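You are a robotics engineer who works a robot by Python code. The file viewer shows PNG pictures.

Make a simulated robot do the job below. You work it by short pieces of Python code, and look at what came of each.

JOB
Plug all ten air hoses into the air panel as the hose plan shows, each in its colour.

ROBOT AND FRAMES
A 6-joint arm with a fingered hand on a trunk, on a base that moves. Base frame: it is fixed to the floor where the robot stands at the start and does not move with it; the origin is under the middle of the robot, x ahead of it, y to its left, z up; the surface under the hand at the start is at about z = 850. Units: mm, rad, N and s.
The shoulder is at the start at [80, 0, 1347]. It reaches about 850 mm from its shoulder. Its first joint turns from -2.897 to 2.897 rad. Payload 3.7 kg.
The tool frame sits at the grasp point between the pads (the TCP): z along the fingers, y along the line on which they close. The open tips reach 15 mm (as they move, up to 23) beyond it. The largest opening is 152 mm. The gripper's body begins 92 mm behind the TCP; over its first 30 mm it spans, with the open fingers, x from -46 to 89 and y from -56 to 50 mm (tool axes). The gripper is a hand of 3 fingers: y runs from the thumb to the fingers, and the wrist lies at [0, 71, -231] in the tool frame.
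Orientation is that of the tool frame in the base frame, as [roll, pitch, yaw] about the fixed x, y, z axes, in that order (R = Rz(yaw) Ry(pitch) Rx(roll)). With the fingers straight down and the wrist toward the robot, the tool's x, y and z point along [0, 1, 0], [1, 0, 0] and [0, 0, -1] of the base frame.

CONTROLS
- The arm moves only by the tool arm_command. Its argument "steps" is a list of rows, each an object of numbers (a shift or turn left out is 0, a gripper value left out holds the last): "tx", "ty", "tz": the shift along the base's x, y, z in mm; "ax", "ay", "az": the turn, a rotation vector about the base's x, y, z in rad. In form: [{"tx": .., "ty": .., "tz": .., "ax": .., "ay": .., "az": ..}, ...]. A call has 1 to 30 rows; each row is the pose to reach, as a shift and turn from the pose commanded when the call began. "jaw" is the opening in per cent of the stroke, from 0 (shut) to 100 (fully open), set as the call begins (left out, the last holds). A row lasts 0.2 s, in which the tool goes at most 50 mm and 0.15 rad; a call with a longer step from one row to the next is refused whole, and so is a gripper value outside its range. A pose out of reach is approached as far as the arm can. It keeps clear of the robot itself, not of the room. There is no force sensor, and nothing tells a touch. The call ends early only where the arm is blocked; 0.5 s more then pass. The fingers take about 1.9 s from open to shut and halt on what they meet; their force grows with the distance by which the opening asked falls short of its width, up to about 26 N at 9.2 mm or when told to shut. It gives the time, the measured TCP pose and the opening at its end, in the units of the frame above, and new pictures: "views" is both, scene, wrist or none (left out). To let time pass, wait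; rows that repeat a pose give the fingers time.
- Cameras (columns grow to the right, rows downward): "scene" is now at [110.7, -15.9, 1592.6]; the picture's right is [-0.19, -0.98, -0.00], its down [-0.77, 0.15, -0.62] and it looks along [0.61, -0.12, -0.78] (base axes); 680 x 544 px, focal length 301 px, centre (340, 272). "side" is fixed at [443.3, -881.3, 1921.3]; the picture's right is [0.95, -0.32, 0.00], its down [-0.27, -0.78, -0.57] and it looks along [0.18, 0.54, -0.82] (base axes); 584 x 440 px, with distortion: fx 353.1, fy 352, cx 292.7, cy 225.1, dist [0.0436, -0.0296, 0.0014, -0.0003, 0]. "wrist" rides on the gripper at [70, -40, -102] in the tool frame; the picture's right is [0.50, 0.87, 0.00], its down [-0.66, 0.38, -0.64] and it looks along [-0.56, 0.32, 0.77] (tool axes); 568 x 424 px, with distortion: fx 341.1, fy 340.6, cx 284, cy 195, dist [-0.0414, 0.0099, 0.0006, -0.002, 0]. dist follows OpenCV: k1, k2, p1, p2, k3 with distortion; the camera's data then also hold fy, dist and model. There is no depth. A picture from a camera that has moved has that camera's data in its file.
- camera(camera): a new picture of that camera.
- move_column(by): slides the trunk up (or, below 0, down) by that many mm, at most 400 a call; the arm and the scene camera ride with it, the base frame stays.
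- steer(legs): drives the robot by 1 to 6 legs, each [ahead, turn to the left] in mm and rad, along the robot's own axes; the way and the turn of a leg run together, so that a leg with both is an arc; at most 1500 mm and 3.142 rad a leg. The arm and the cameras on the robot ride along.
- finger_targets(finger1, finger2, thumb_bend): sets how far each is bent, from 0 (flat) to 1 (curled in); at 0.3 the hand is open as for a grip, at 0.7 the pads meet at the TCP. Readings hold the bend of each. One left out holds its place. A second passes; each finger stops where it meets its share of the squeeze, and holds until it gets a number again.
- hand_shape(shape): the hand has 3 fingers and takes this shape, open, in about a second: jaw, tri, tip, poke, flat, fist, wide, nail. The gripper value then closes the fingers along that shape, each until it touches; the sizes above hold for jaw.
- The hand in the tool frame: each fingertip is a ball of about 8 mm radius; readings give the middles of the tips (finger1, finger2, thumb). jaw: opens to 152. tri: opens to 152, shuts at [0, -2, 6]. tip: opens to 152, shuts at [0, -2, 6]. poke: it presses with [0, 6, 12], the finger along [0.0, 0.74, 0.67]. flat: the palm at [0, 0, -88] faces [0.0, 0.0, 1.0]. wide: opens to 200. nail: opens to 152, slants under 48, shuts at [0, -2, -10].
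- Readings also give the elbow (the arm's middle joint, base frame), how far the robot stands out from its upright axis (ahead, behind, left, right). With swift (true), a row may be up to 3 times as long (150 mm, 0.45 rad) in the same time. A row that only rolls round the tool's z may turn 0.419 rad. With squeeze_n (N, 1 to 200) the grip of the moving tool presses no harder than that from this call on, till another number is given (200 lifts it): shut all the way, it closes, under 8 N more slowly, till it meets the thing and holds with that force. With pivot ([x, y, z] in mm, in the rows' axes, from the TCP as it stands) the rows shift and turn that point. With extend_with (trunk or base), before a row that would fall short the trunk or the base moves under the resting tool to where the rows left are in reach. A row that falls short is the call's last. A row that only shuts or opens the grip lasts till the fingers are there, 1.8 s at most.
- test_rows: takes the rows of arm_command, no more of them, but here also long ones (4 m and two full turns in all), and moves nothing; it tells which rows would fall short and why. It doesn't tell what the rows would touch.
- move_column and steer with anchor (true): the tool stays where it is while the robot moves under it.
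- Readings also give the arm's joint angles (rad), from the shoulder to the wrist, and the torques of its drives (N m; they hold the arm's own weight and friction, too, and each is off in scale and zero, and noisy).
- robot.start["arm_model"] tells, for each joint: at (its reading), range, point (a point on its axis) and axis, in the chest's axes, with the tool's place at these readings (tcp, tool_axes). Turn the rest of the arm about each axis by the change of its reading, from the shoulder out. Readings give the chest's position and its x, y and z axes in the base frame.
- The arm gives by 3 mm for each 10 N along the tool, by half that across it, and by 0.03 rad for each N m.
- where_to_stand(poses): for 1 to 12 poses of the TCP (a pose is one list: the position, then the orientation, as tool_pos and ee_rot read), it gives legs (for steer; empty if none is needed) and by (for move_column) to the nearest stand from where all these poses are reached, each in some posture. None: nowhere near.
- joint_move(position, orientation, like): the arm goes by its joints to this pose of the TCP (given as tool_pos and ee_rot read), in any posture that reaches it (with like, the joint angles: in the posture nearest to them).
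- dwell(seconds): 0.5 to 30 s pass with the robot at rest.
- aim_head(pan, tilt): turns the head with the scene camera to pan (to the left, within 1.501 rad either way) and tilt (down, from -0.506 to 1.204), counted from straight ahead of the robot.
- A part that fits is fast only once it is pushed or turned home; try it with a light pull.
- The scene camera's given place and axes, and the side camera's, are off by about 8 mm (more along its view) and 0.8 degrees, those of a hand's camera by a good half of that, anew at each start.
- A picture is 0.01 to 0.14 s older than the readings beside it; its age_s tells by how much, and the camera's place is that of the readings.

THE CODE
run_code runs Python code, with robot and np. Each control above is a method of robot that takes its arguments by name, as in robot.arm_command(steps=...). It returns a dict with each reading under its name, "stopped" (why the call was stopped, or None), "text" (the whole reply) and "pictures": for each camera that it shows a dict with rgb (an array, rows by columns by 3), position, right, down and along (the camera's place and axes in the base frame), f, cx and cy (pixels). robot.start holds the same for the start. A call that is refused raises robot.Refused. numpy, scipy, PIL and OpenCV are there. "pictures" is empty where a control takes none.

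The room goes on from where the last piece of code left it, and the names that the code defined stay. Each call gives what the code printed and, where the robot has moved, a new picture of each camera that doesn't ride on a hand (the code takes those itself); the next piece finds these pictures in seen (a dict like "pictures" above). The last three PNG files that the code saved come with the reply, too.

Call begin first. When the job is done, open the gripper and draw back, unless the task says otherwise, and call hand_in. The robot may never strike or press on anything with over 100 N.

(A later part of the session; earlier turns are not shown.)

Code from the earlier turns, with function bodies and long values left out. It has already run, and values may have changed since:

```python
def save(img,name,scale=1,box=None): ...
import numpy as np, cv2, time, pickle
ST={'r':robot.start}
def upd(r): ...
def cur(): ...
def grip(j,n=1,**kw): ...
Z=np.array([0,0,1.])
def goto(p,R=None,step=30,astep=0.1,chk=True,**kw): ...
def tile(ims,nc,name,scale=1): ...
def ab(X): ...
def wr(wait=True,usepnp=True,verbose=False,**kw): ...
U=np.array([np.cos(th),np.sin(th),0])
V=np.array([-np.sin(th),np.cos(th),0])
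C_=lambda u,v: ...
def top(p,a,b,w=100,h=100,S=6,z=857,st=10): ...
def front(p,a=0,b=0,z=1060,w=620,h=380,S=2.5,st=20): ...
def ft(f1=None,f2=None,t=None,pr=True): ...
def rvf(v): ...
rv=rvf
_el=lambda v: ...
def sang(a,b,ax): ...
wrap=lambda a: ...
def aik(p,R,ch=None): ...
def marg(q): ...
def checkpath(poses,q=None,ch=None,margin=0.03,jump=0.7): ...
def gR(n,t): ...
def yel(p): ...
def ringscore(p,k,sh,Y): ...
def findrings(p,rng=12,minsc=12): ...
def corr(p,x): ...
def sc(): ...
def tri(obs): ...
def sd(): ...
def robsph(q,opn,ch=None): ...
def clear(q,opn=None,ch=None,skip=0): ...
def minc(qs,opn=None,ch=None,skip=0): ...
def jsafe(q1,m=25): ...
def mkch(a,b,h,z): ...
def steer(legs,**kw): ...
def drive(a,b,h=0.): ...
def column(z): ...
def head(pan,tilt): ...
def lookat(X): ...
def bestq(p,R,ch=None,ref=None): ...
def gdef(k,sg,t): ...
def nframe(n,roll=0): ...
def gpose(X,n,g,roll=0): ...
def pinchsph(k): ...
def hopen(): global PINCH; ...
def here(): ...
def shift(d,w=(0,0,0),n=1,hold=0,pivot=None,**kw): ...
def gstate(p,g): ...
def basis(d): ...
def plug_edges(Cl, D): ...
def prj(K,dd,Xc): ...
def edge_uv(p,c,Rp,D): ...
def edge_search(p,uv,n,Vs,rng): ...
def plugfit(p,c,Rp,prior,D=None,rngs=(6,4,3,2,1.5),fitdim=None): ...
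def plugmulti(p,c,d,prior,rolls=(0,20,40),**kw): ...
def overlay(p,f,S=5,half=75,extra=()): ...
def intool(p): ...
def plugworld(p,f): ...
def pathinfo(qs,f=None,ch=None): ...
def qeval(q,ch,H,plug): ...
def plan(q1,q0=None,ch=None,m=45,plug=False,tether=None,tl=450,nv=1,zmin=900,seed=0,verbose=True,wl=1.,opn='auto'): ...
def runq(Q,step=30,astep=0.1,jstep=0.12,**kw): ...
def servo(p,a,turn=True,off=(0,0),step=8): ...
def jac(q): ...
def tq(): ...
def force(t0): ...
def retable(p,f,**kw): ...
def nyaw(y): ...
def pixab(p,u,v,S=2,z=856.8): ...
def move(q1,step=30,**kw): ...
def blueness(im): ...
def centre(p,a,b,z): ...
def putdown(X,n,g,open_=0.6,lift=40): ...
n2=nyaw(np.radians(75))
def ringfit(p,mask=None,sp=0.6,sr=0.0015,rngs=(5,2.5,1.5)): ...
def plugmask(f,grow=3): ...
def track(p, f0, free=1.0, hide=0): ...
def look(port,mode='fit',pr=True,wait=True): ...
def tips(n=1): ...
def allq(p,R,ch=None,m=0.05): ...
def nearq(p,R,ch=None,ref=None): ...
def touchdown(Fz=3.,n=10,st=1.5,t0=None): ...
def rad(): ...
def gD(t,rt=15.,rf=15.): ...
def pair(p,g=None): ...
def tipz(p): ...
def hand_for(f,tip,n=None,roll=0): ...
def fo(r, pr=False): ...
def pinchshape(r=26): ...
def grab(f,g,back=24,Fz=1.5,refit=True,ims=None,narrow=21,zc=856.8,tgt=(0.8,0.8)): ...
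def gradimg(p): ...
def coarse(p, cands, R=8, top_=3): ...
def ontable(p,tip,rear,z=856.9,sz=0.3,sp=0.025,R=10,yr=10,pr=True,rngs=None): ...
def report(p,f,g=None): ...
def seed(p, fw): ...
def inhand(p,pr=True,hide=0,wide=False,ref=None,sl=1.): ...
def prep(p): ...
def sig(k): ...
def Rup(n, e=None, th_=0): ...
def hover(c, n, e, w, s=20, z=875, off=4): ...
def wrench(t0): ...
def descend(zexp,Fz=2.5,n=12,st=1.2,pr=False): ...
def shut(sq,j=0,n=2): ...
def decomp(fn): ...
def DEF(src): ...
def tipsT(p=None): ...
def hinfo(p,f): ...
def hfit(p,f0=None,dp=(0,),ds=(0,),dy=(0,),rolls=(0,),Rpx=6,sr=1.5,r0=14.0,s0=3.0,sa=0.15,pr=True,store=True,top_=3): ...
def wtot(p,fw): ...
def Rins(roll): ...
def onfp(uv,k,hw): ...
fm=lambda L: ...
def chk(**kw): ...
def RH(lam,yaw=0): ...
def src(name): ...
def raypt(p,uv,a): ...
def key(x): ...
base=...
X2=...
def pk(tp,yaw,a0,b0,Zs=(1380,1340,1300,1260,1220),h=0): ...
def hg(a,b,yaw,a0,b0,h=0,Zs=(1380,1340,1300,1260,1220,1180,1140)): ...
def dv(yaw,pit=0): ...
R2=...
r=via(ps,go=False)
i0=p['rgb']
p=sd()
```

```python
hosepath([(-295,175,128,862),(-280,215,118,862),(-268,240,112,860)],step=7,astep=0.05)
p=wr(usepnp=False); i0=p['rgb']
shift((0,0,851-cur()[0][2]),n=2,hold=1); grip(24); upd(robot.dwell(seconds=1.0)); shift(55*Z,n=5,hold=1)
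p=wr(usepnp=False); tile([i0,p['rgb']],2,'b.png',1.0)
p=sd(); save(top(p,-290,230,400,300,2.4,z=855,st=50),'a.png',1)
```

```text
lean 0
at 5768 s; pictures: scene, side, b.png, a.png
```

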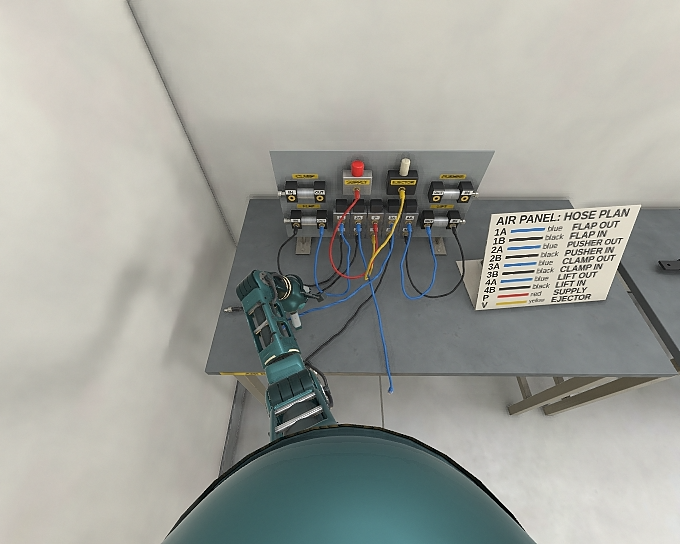

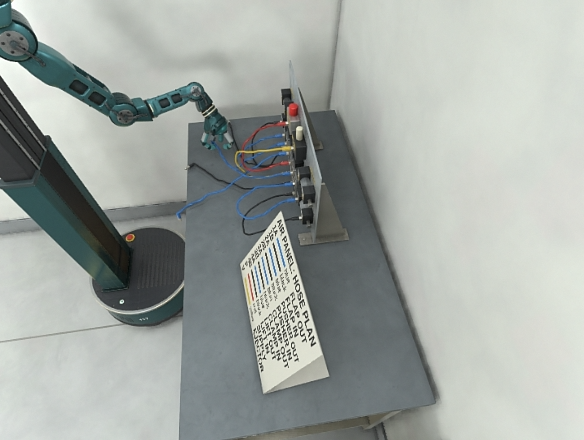

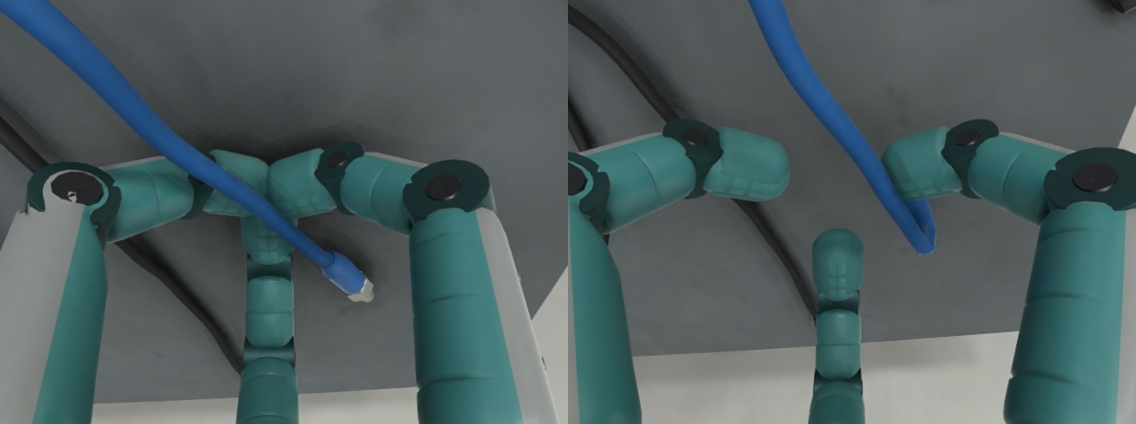

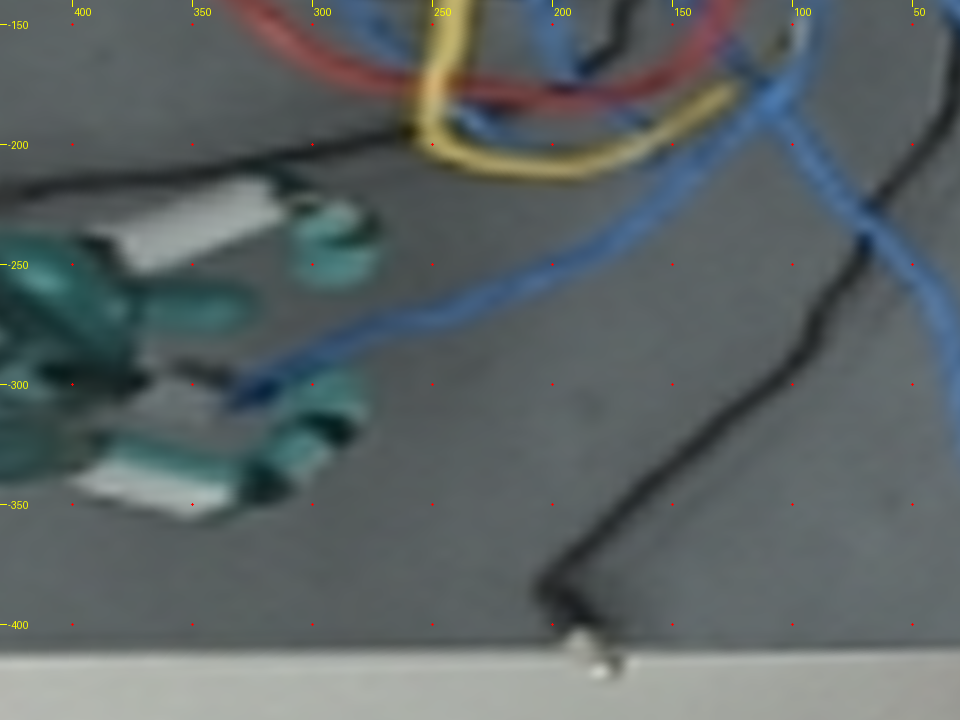

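```python
shift(25*V+25*Z+15*U,n=3,hold=1)
p=wr(usepnp=False); save(p['rgb'],'b.png',1.2); save(top(p,-295,280,200,150,4.5,z=857,st=10),'a.png',1)
p=sd(); save(p['rgb'],'z.png',9,(180,115,270,195))
```

```text
at 5772 s; pictures: scene, side, b.png, a.png, z.png
```

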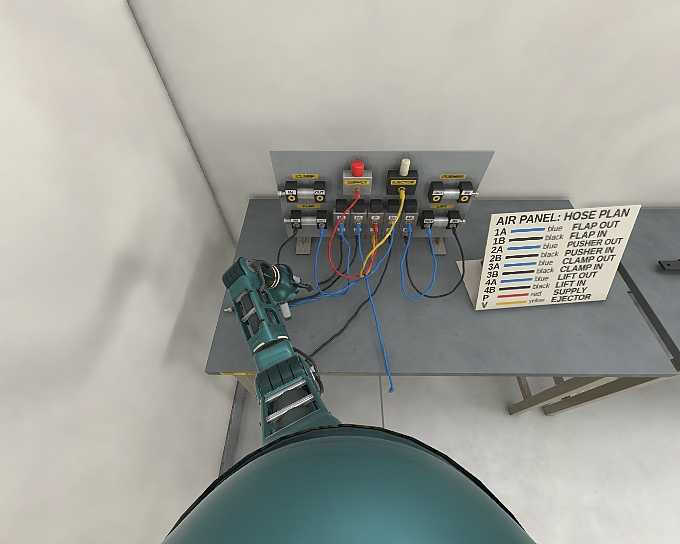

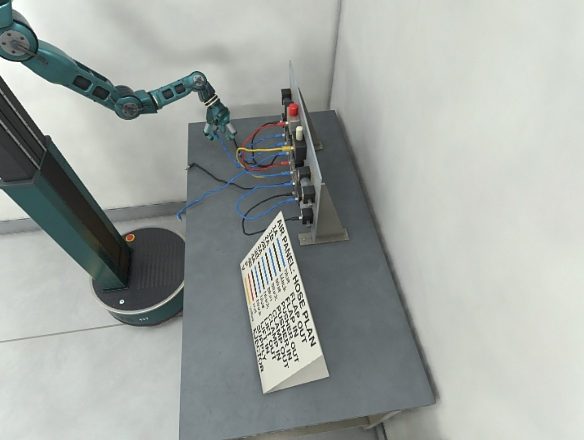

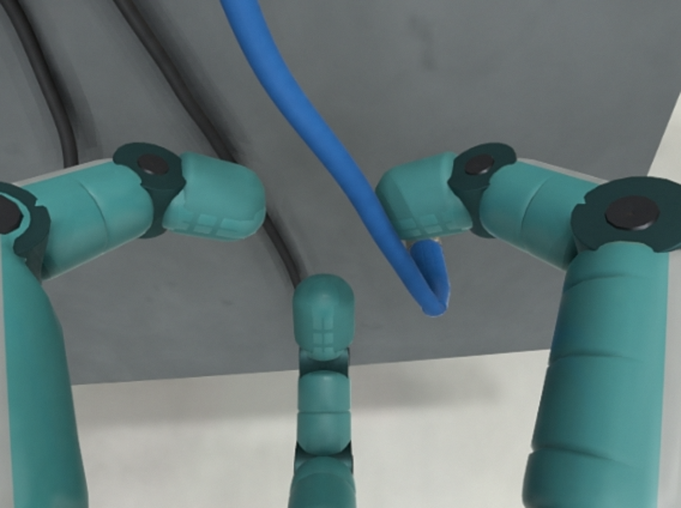

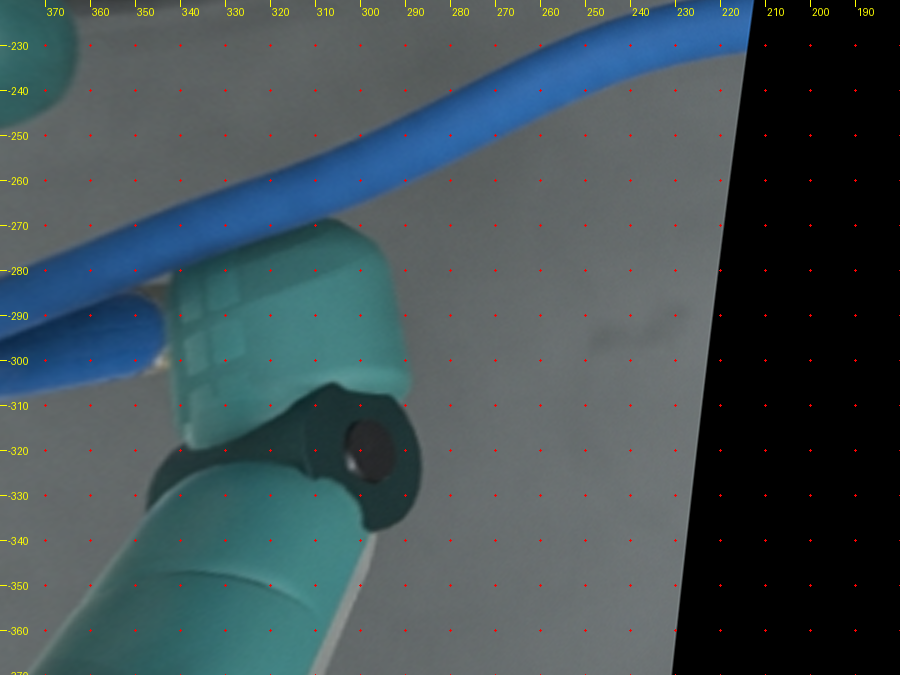

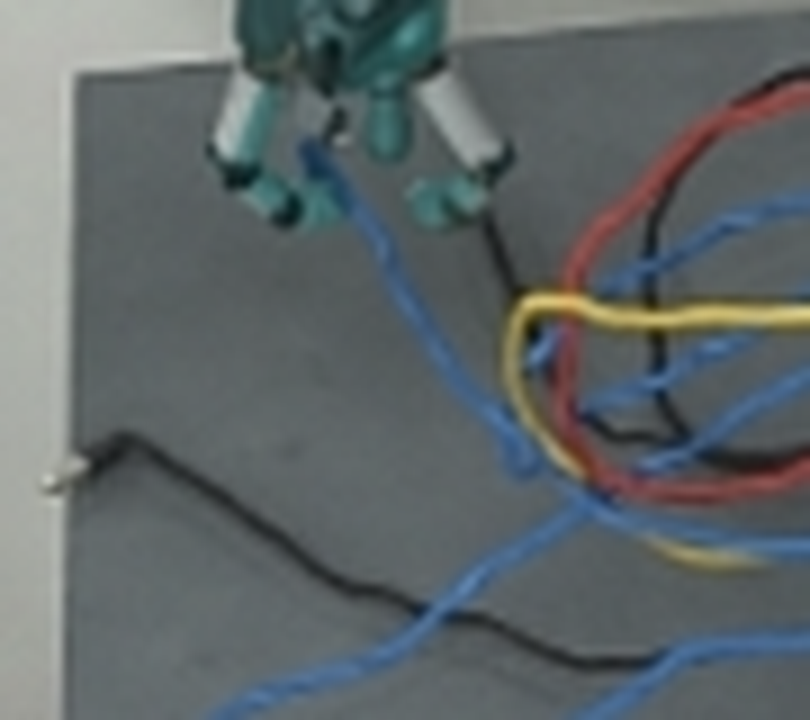

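```python
shut(6,n=6); print(ST['r']['opening'],ab(cur()[0]))
p=wr(usepnp=False); i0=p['rgb']
hosepath([(-262,262,114,905),(-258,235,114,880),(-252,205,114,857)],step=7,astep=0.05)
p=wr(usepnp=False); tile([i0,p['rgb']],2,'b.png',1.0)
p=sd(); save(top(p,-290,230,400,300,2.4,z=855,st=50),'a.png',1)
```

```text
opening 0.1 [[5.6, 3.4, -7.3], [-5.0, 2.7, -6.9], [-0.2, -8.2, -6.1]]
0.1 [-249.929  265.848  931.5  ]
lean 0
at 5784 s; pictures: scene, side, b.png, a.png
```

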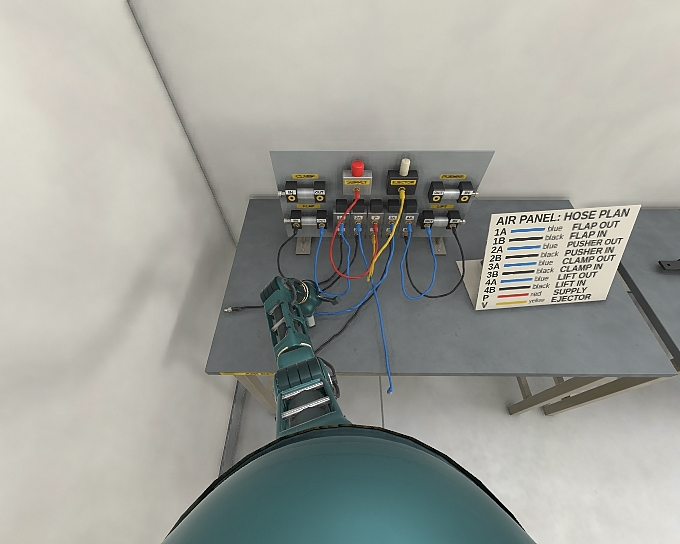

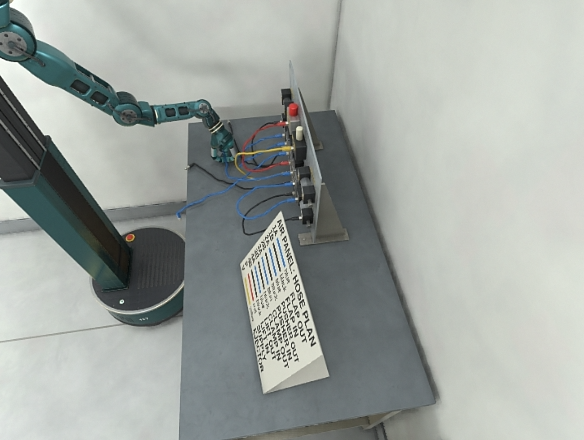

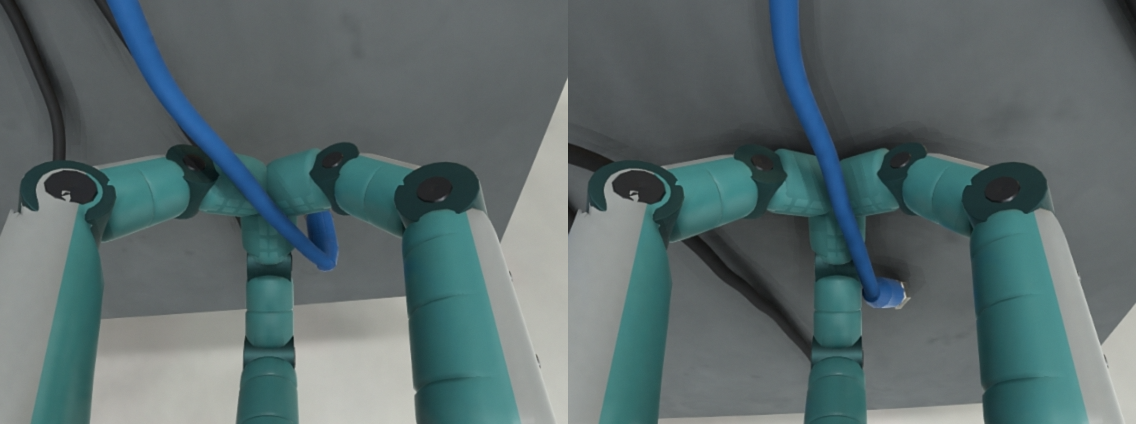

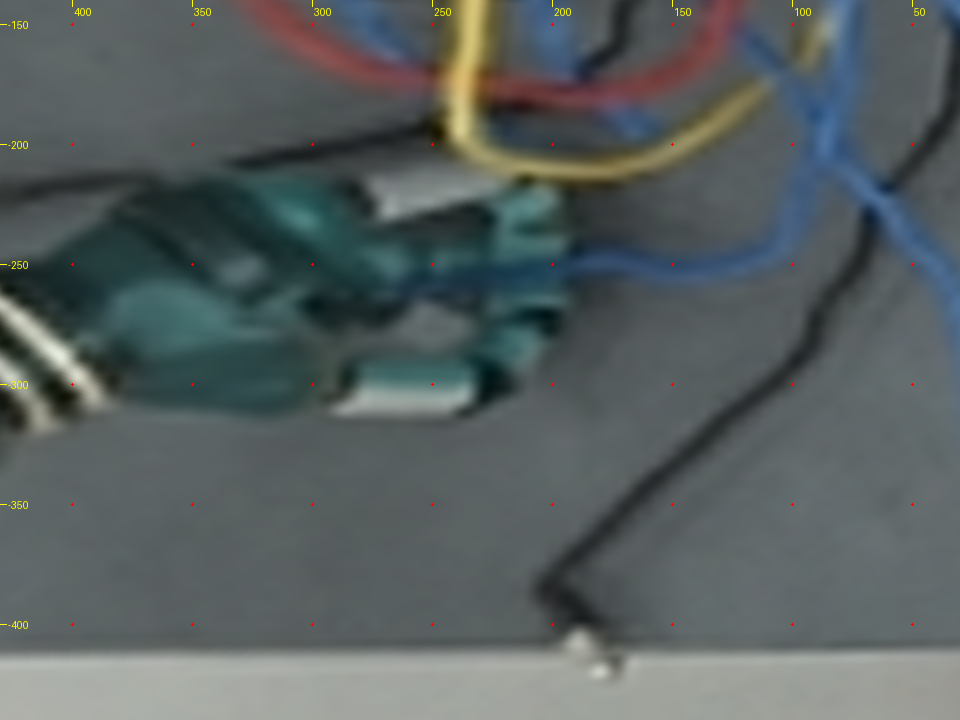

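```python
hosepath([(-282,196,116,853)],step=6,astep=0.05)
p=wr(usepnp=False); i0=p['rgb']
grip(24); upd(robot.dwell(seconds=0.7)); i1=wr(usepnp=False)['rgb']
grip(40); upd(robot.dwell(seconds=0.7)); i2=wr(usepnp=False)['rgb']
tile([i0,i1,i2],3,'b.png',0.85)
p=sd(); save(top(p,-290,230,400,300,2.4,z=855,st=50),'a.png',1)
```

```text
lean 0
at 5796 s; pictures: scene, side, b.png, a.png
```

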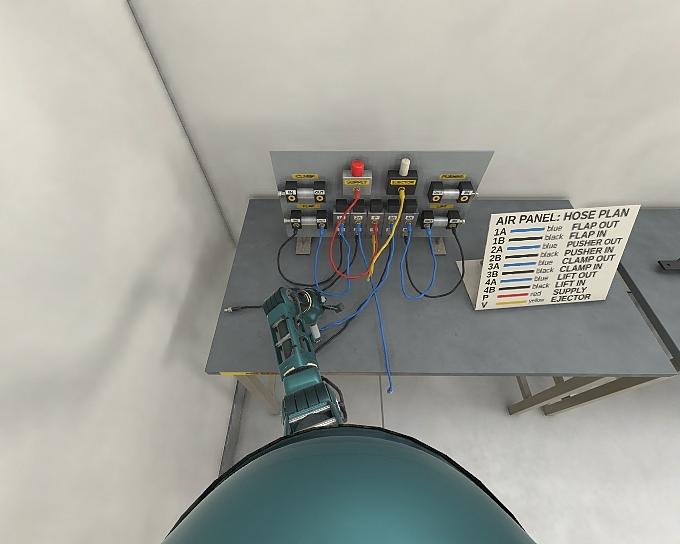

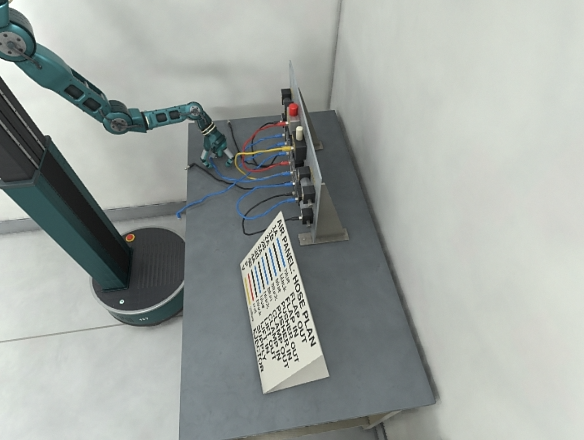

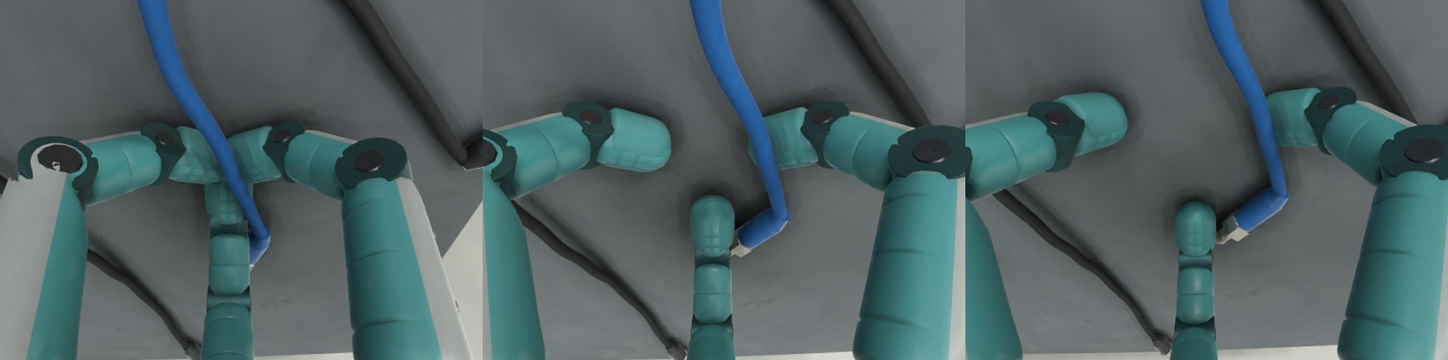

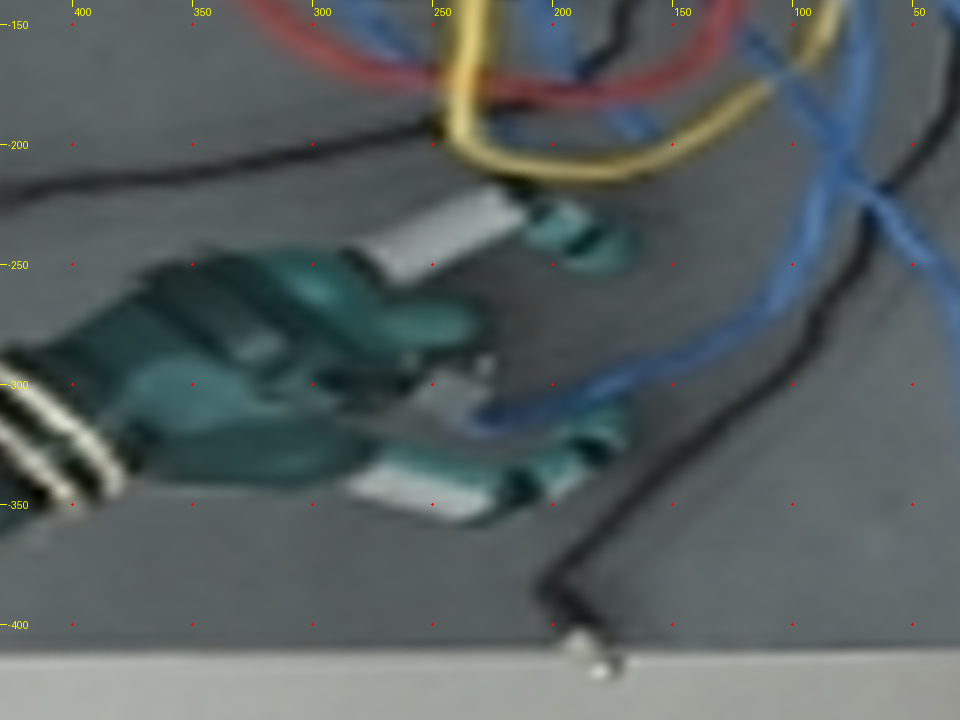

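```python
n_=nyaw(np.radians(26)); print(ST['r']['bend'],tipsT().round(1))
ims=[]
shift(14*n_+6*Z,n=3,hold=1); ims.append(wr(usepnp=False)['rgb'])
ft(f1=0.45); shift(14*n_+2*Z,n=3,hold=1); ims.append(wr(usepnp=False)['rgb'])
ft(f1=0.38); shift(12*n_+2*Z,n=3,hold=1); ims.append(wr(usepnp=False)['rgb'])
tile(ims,3,'b.png',0.85); print(ab(cur()[0]))
p=sd(); save(top(p,-290,230,400,300,2.4,z=855,st=50),'a.png',1)
```

```text
[0.56, 0.55, 0.44] [[ 33.5  19.3  -1.2]
 [-32.8  19.5  -1. ]
 [  0.6 -38.9  -0.9]]
{'finger1': 0.45} bend [0.53, 0.55, 0.46] tips [[37.6, 20.9, 0.4], [-33.8, 18.8, -0.6], [0.5, -37.7, -1.4]] open 54.8
{'finger1': 0.38} bend [0.44, 0.55, 0.46] tips [[50.9, 29.5, 0.7], [-33.8, 18.8, -0.6], [0.5, -37.7, -1.4]] open 69.9
[-243.883  213.667  864.   ]
at 5804 s; pictures: scene, side, b.png, a.png
```

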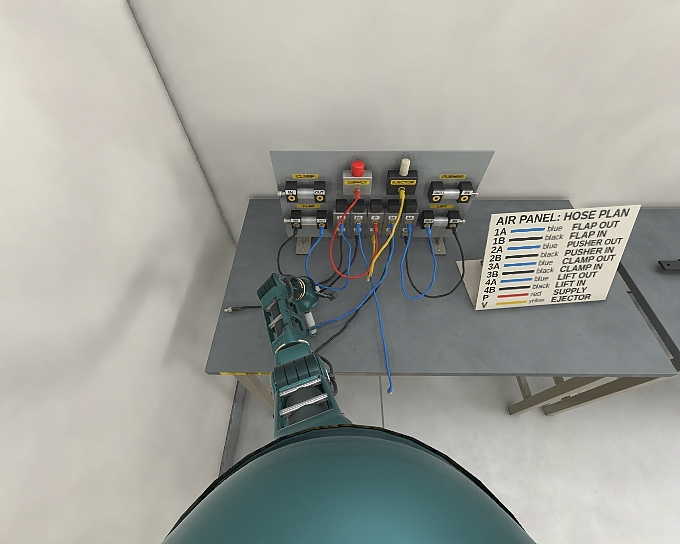

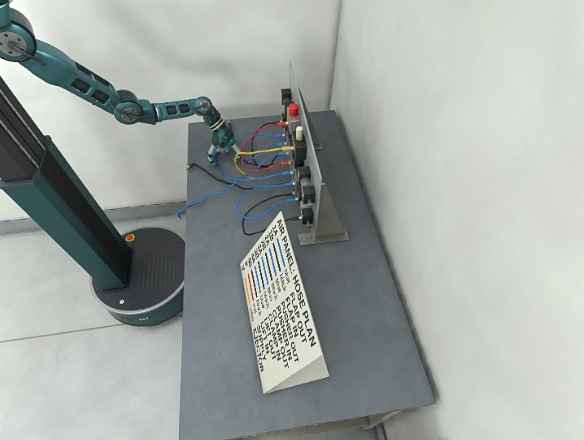

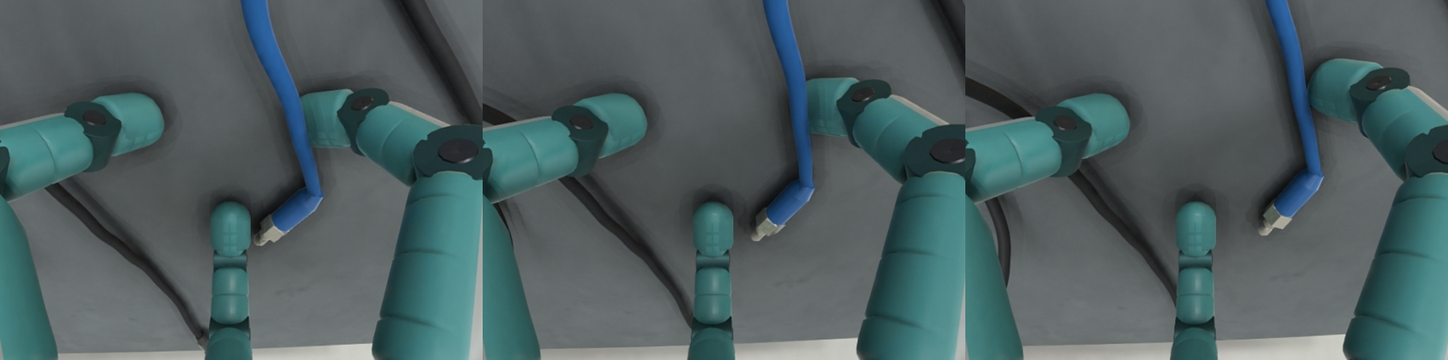

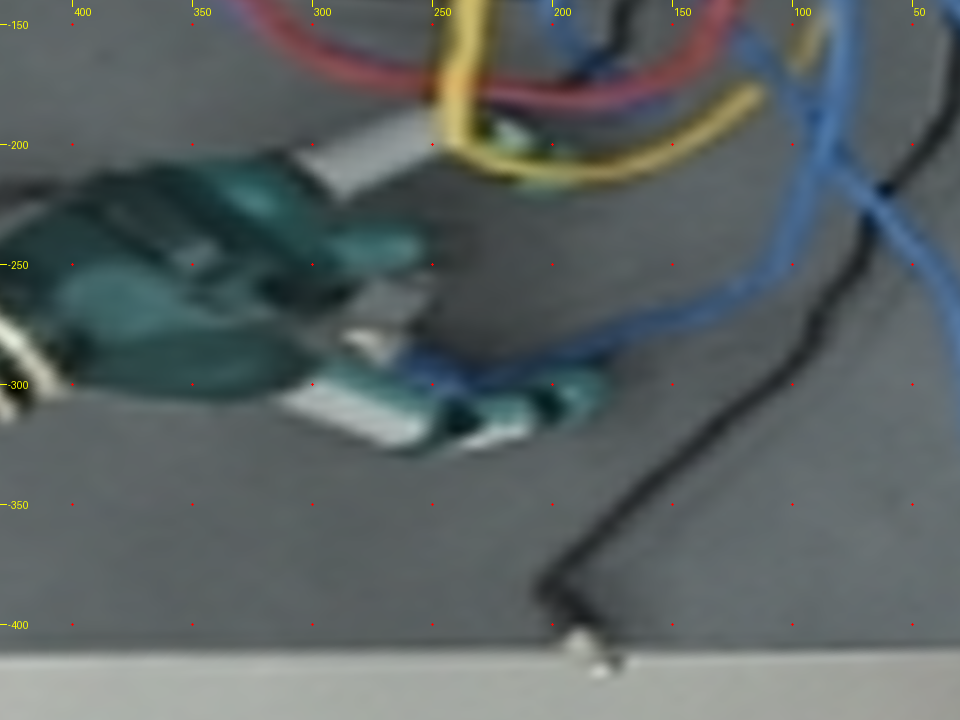

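```python
shift(-8*n_+14*Z,n=4,hold=1); i0=wr(usepnp=False)['rgb']
shift(-25*n_+15*Z+15*V,n=4,hold=1); shift(25*Z-10*U+20*V,n=3,hold=1); shape('nail',24)
p=wr(usepnp=False); tile([i0,p['rgb']],2,'b.png',1.0)
p=sd(); save(top(p,-290,230,400,300,2.4,z=855,st=50),'a.png',1)
```

```text
at 5814 s; pictures: scene, side, b.png, a.png
```

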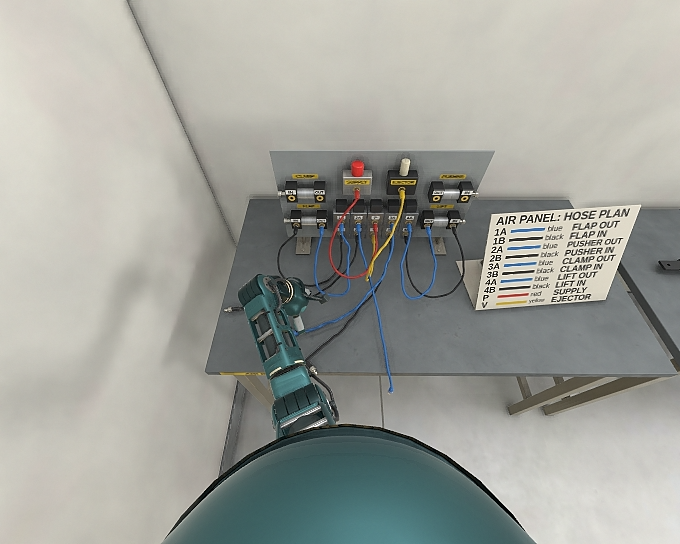

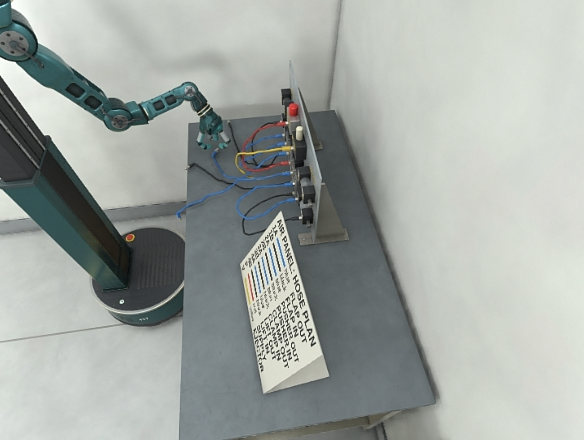

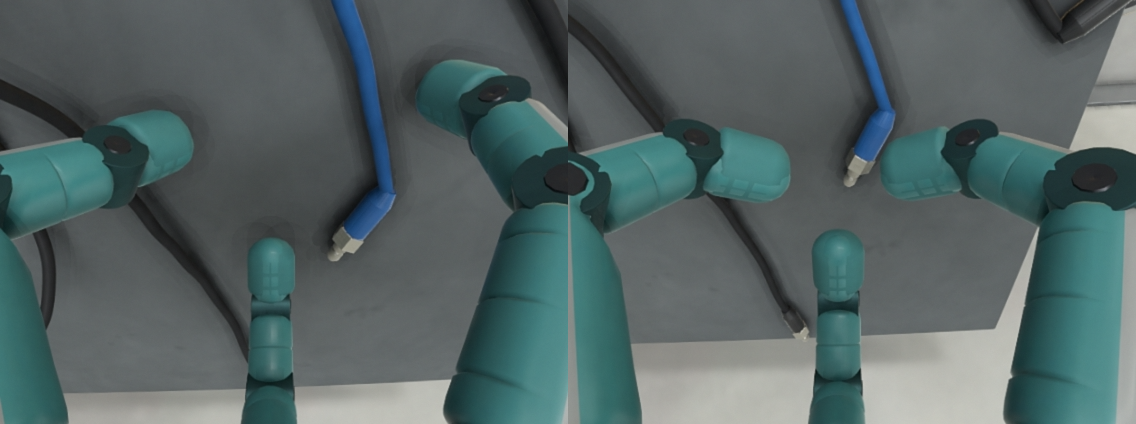

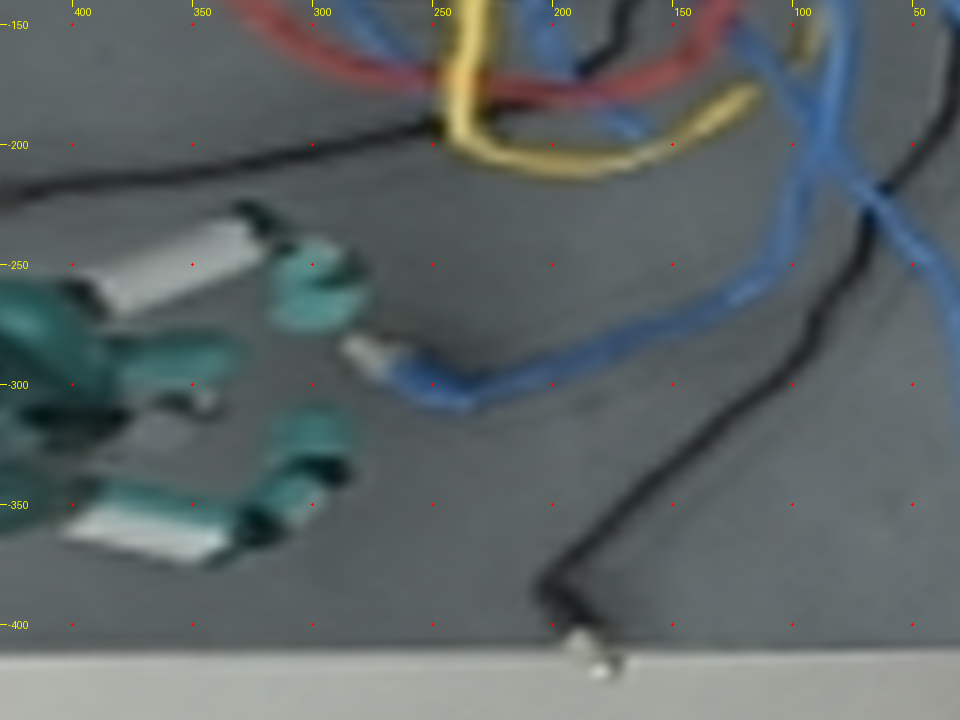

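```python
tip=(-283,285); rear=(-305,242)
print([pk((-325,282),y,base()[0],100,Zs=(1467,)) for y in (63,110)])
for a0 in (-790,-760,-730): 
    for y in (105,112,120):
        rr=(-327-47*np.cos(np.radians(y)),282-47*np.sin(np.radians(y))); qs=[bestq(*x,mkch(a0,100,0,1467)) for x in pickposes((-327,282),rr,'A',24)]
        print(a0,y,[None if q is None else round(qm(q),2) for q in qs],end=' | ')
with loops(): p,fw=gohover(tip,rear,'B',s=12)
assert fw['score']>0.45
e,w_=GRIPS['B']; n_=nyaw(fw['yaw'])
X,R=hover(fw['c'],n_,e,w_,s=13,z=848,off=5)
goto(X+24*Z,R,step=10); descend(848.5); shut(6,n=5); shift(7*Z,n=2,hold=1); shut(12,n=3)
i0=wr(usepnp=False)['rgb']
rr=fw['c']-34*n_; n2=nyaw(np.radians(116)); X2,R2=hover(rr+34*n2+4*U,n2,e,w_,s=13,z=856,off=5)
goto(X2,R2,step=6,astep=0.06,hold=1); i1=wr(usepnp=False)['rgb']
hosedrop(up=35); p=wr(usepnp=False)
tile([i0,i1,p['rgb']],3,'b.png',0.85); save(top(p,-315,260,160,130,5,z=857,st=10),'a.png',1)
```

```text
[(39.7, 1467, 0.2, 'wallL', 235), (40.0, 1467, 0.37, 'wallL', 258)]
-790 105 [np.float64(0.14), np.float64(0.03)] | -790 112 [np.float64(0.19), np.float64(0.05)] | -790 120 [np.float64(0.25), np.float64(0.08)] | -760 105 [np.float64(0.05), np.float64(0.21)] | -760 112 [np.float64(0.1), np.float64(0.23)] | -760 120 [np.float64(0.17), np.float64(0.24)] | -730 105 [None, np.float64(0.12)] | -730 112 [np.float64(0.04), np.float64(0.17)] | -730 120 [np.float64(0.1), np.float64(0.23)] | plan ok True min clr 42 len 42 zmax 920 
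table plug c [-287.2  267.6  857.3] yaw 60.2 pitch 0.8 score 0.71 n 70 [0.87, 0.75, 0.62, 0.51]
unreachable at 2 of 3 [-0.485  0.719  0.427 -0.604 -1.526 -0.937]
Traceback (most recent call last):
  File "code662", line 11, in <module>
    goto(X+24*Z,R,step=10); descend(848.5); shut(6,n=5); shift(7*Z,n=2,hold=1); shut(12,n=3)
                            ~~~~~~~^^^^^^^
  File "code86", line 2, in descend
    X,R=cur(); X=X.copy(); X[2]=zexp+9; goto(X,R,step=6)
                                        ~~~~^^^^^^^^^^^^
Halt
at 5820 s; pictures: scene, side
```

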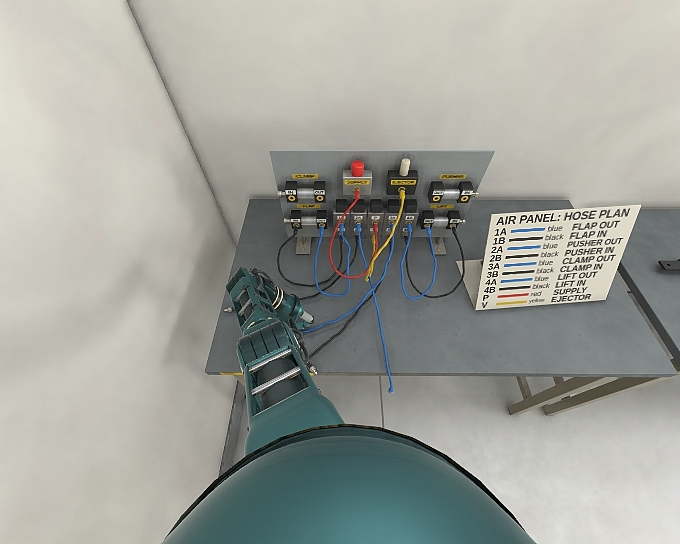

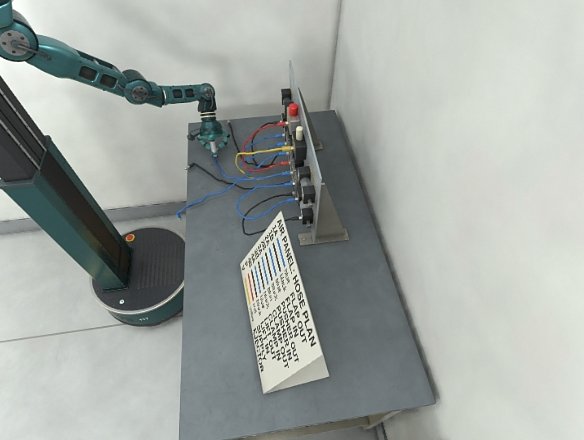

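```python
shift(12*Z,n=2); toa(-748,True)
with loops(): p,fw=gohover((-282,280),(-304,240),'B',s=12)
assert fw['score']>0.45
e,w_=GRIPS['B']; n_=nyaw(fw['yaw'])
X,R=hover(fw['c'],n_,e,w_,s=13,z=848,off=5)
goto(X+24*Z,R,step=10); descend(848.5); shut(6,n=5); shift(7*Z,n=2,hold=1); shut(12,n=3)
i0=wr(usepnp=False)['rgb']
rr=fw['c']-34*n_; n2=nyaw(np.radians(118)); X2,R2=hover(rr+34*n2+2*U,n2,e,w_,s=13,z=856,off=5)
goto(X2,R2,step=6,astep=0.06,hold=1); i1=wr(usepnp=False)['rgb']
hosedrop(up=35); p=wr(usepnp=False)
tile([i0,i1,p['rgb']],3,'b.png',0.85); save(top(p,-315,260,160,130,5,z=857,st=10),'a.png',1)
```

```text
plan ok True min clr 34 len 101 zmax 947 
table plug c [-287.3  268.8  857.3] yaw 60.0 pitch 1.2 score 0.69 n 65 [0.87, 0.75, 0.58, 0.57]
touch at cmd z 844.9 [ 0.9  0.3 -4.5]
opening 17.5 [[15.8, 9.4, -9.7], [-14.6, 8.9, -9.8], [0.2, -14.8, -9.3]]
opening 14.7 [[14.7, 9.3, -11.2], [-13.2, 7.1, -11.5], [-0.4, -10.8, -12.2]]
at 5847 s; pictures: scene, side, b.png, a.png
```

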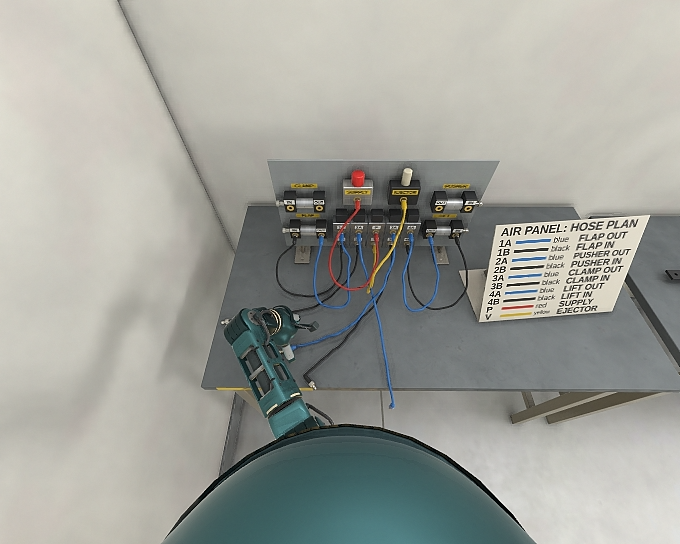

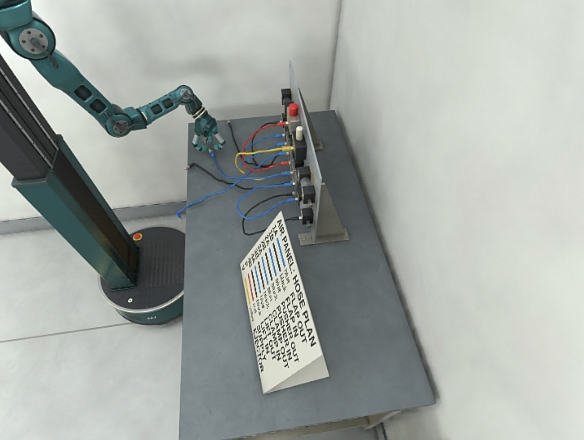

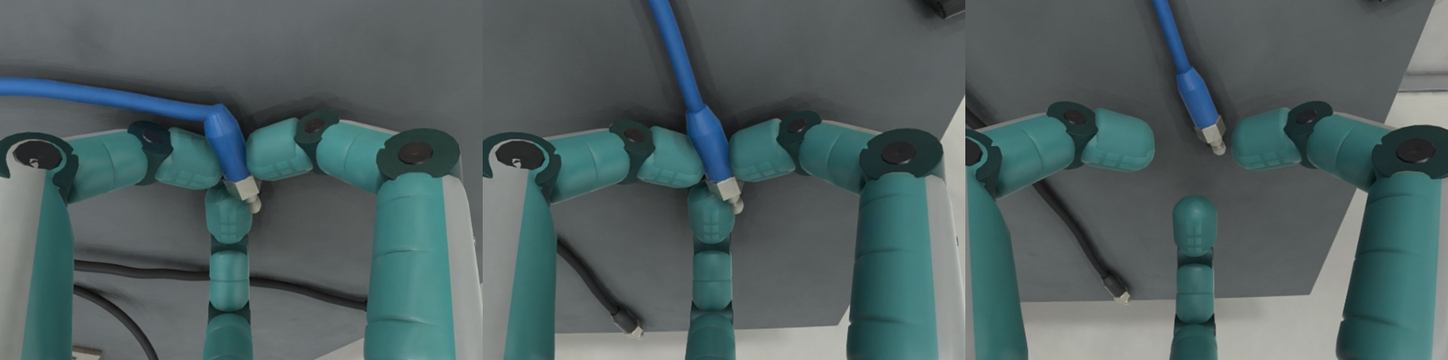

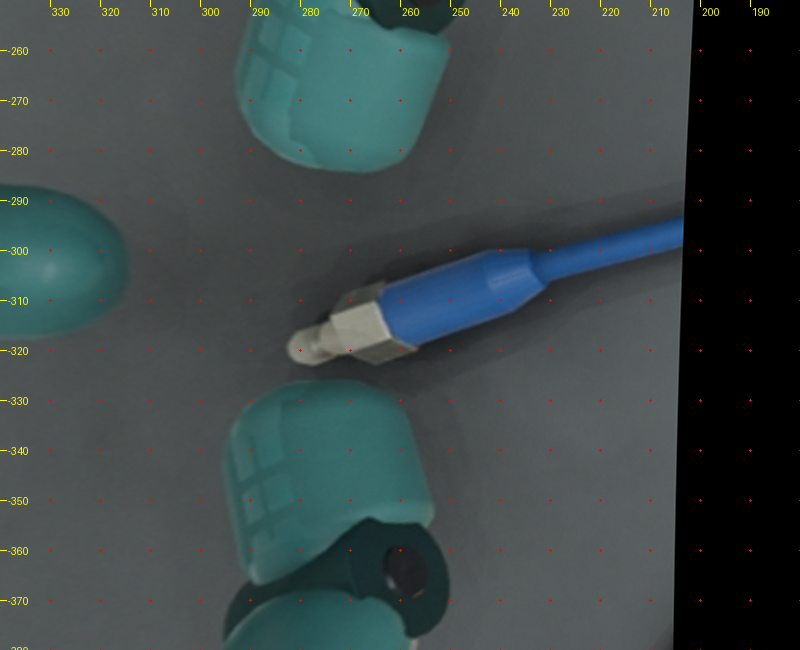

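```python
tip=(-320,282); rear=(-304,234)
toa(-768,True)
with loops(): p,fw=gohover(tip,rear,'A')
i0=p['rgb']; assert fw['score']>0.45
p,f=picklow(fw,zh=868,s=22.5); pins(p)
tile([i0,p['rgb']],2,'b.png',1.1)
```

```text
plan ok True min clr 32 len 126 zmax 952 
table plug c [-315.1  269.2  857.3] yaw 106.4 pitch -3.7 score 0.73 n 41 [0.0, 0.96, 0.64, 0.79]
touch at cmd z 844.9 [ 1.  -0.2 -4.6]
tcp z 848.2
opening 19.3 [[14.2, 8.2, -11.1], [-15.4, 8.4, -10.7], [0.2, -15.6, -11.2]]
opening 13.9 [[8.7, 5.0, -11.8], [-14.1, 7.9, -11.3], [0.2, -14.1, -11.5]]
opening 11.1 [[7.5, 3.8, -12.1], [-15.6, 8.6, -9.6], [-0.2, -12.1, -11.9]]
hand: pivot -1.4 side 4.6 s 23.6 out 1.1 offw 4.1 | tips s [15.8 21.5 33.5] r [12.  11.1 11.9] score 0.60 n 35 [0.84, 0.61, 0.2, 0.85]
pinch s 18.6
touch at cmd z 846.1 [ 0.2  0.3 -2.5]
opening 14.8 [[13.2, 7.8, -10.7], [-15.3, 9.8, -10.5], [-0.1, -12.8, -11.3]]
opening 12.1 [[10.4, 6.1, -12.1], [-15.2, 8.0, -9.9], [-0.3, -11.4, -12.3]]
opening 8.9 [[8.3, 4.8, -12.2], [-14.3, 8.8, -10.3], [0.0, -7.9, -13.1]]
hand: pivot 6.6 side 7.0 s 29.6 out 0.8 offw 4.5 | tips s [23.3 27.6 37.8] r [12.9  9.7 10.7] score 0.55 n 30 [0.97, 0.46, 0.96, 0.0]
pinch s 25.5
pinch s 25.5
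at 5879 s; pictures: scene, side, b.png
```

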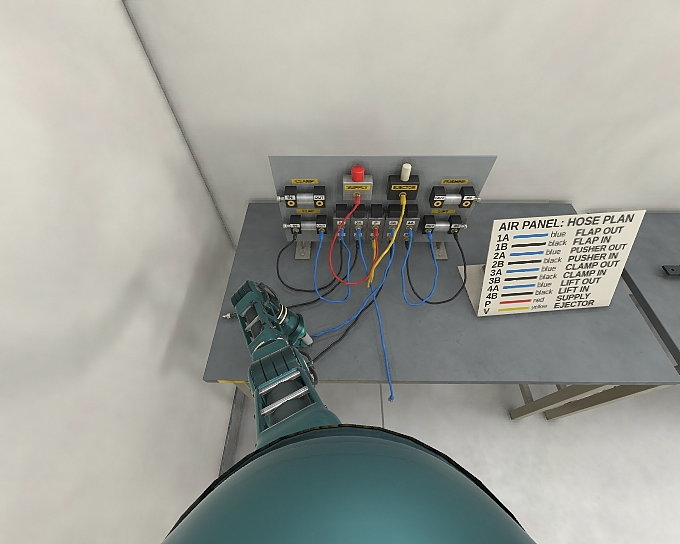

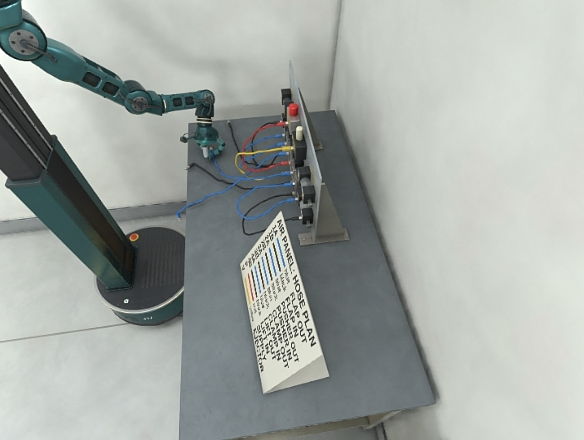

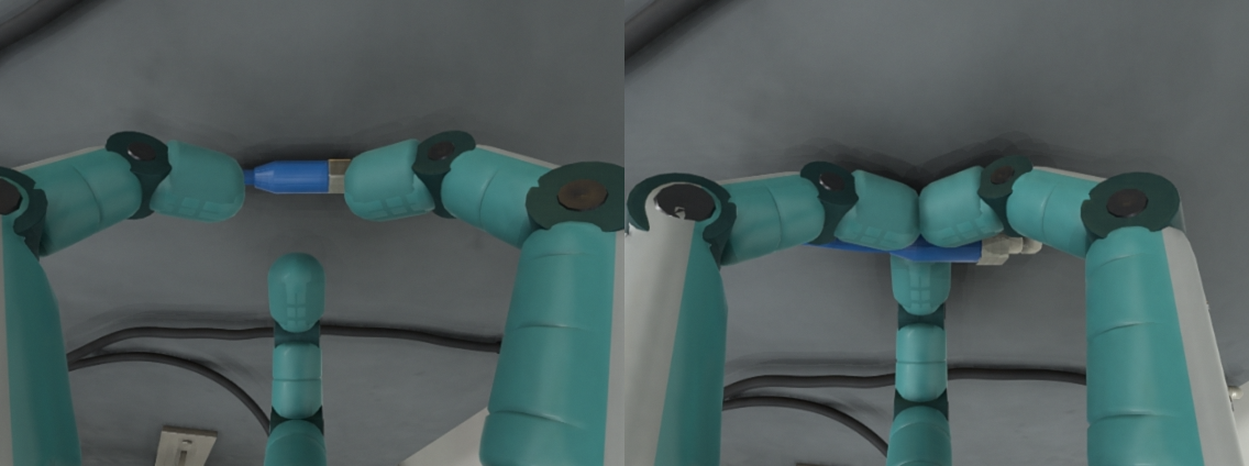

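```python
shift(14*Z,n=2)
Rp=rv(U*np.radians(12))@RH(55,0)
w=[((-295,250,935),dv(95,15)),((-255,245,1030),dv(72,35)),((-195,220,1100),dv(48,45)),((-120,190,1130),dv(30,50))]
with loops(): ps=plugplan(w,dev=(0,15,30),cm=10,last=Rp)
r=via(ps,go=False); print(r[0],min(loopclr(q,12) for q in r[1]))
assert r[0]
via(ps,step=11,astep=0.06)
p,f=hchk(); save(p['rgb'],'b.png',1.2); zoomside()
```

```text
no pose at 3
Traceback (most recent call last):
  File "code665", line 5, in <module>
    r=via(ps,go=False); print(r[0],min(loopclr(q,12) for q in r[1]))
TypeError: 'NoneType' object is not iterable
at 5879 s; pictures: scene, side
```

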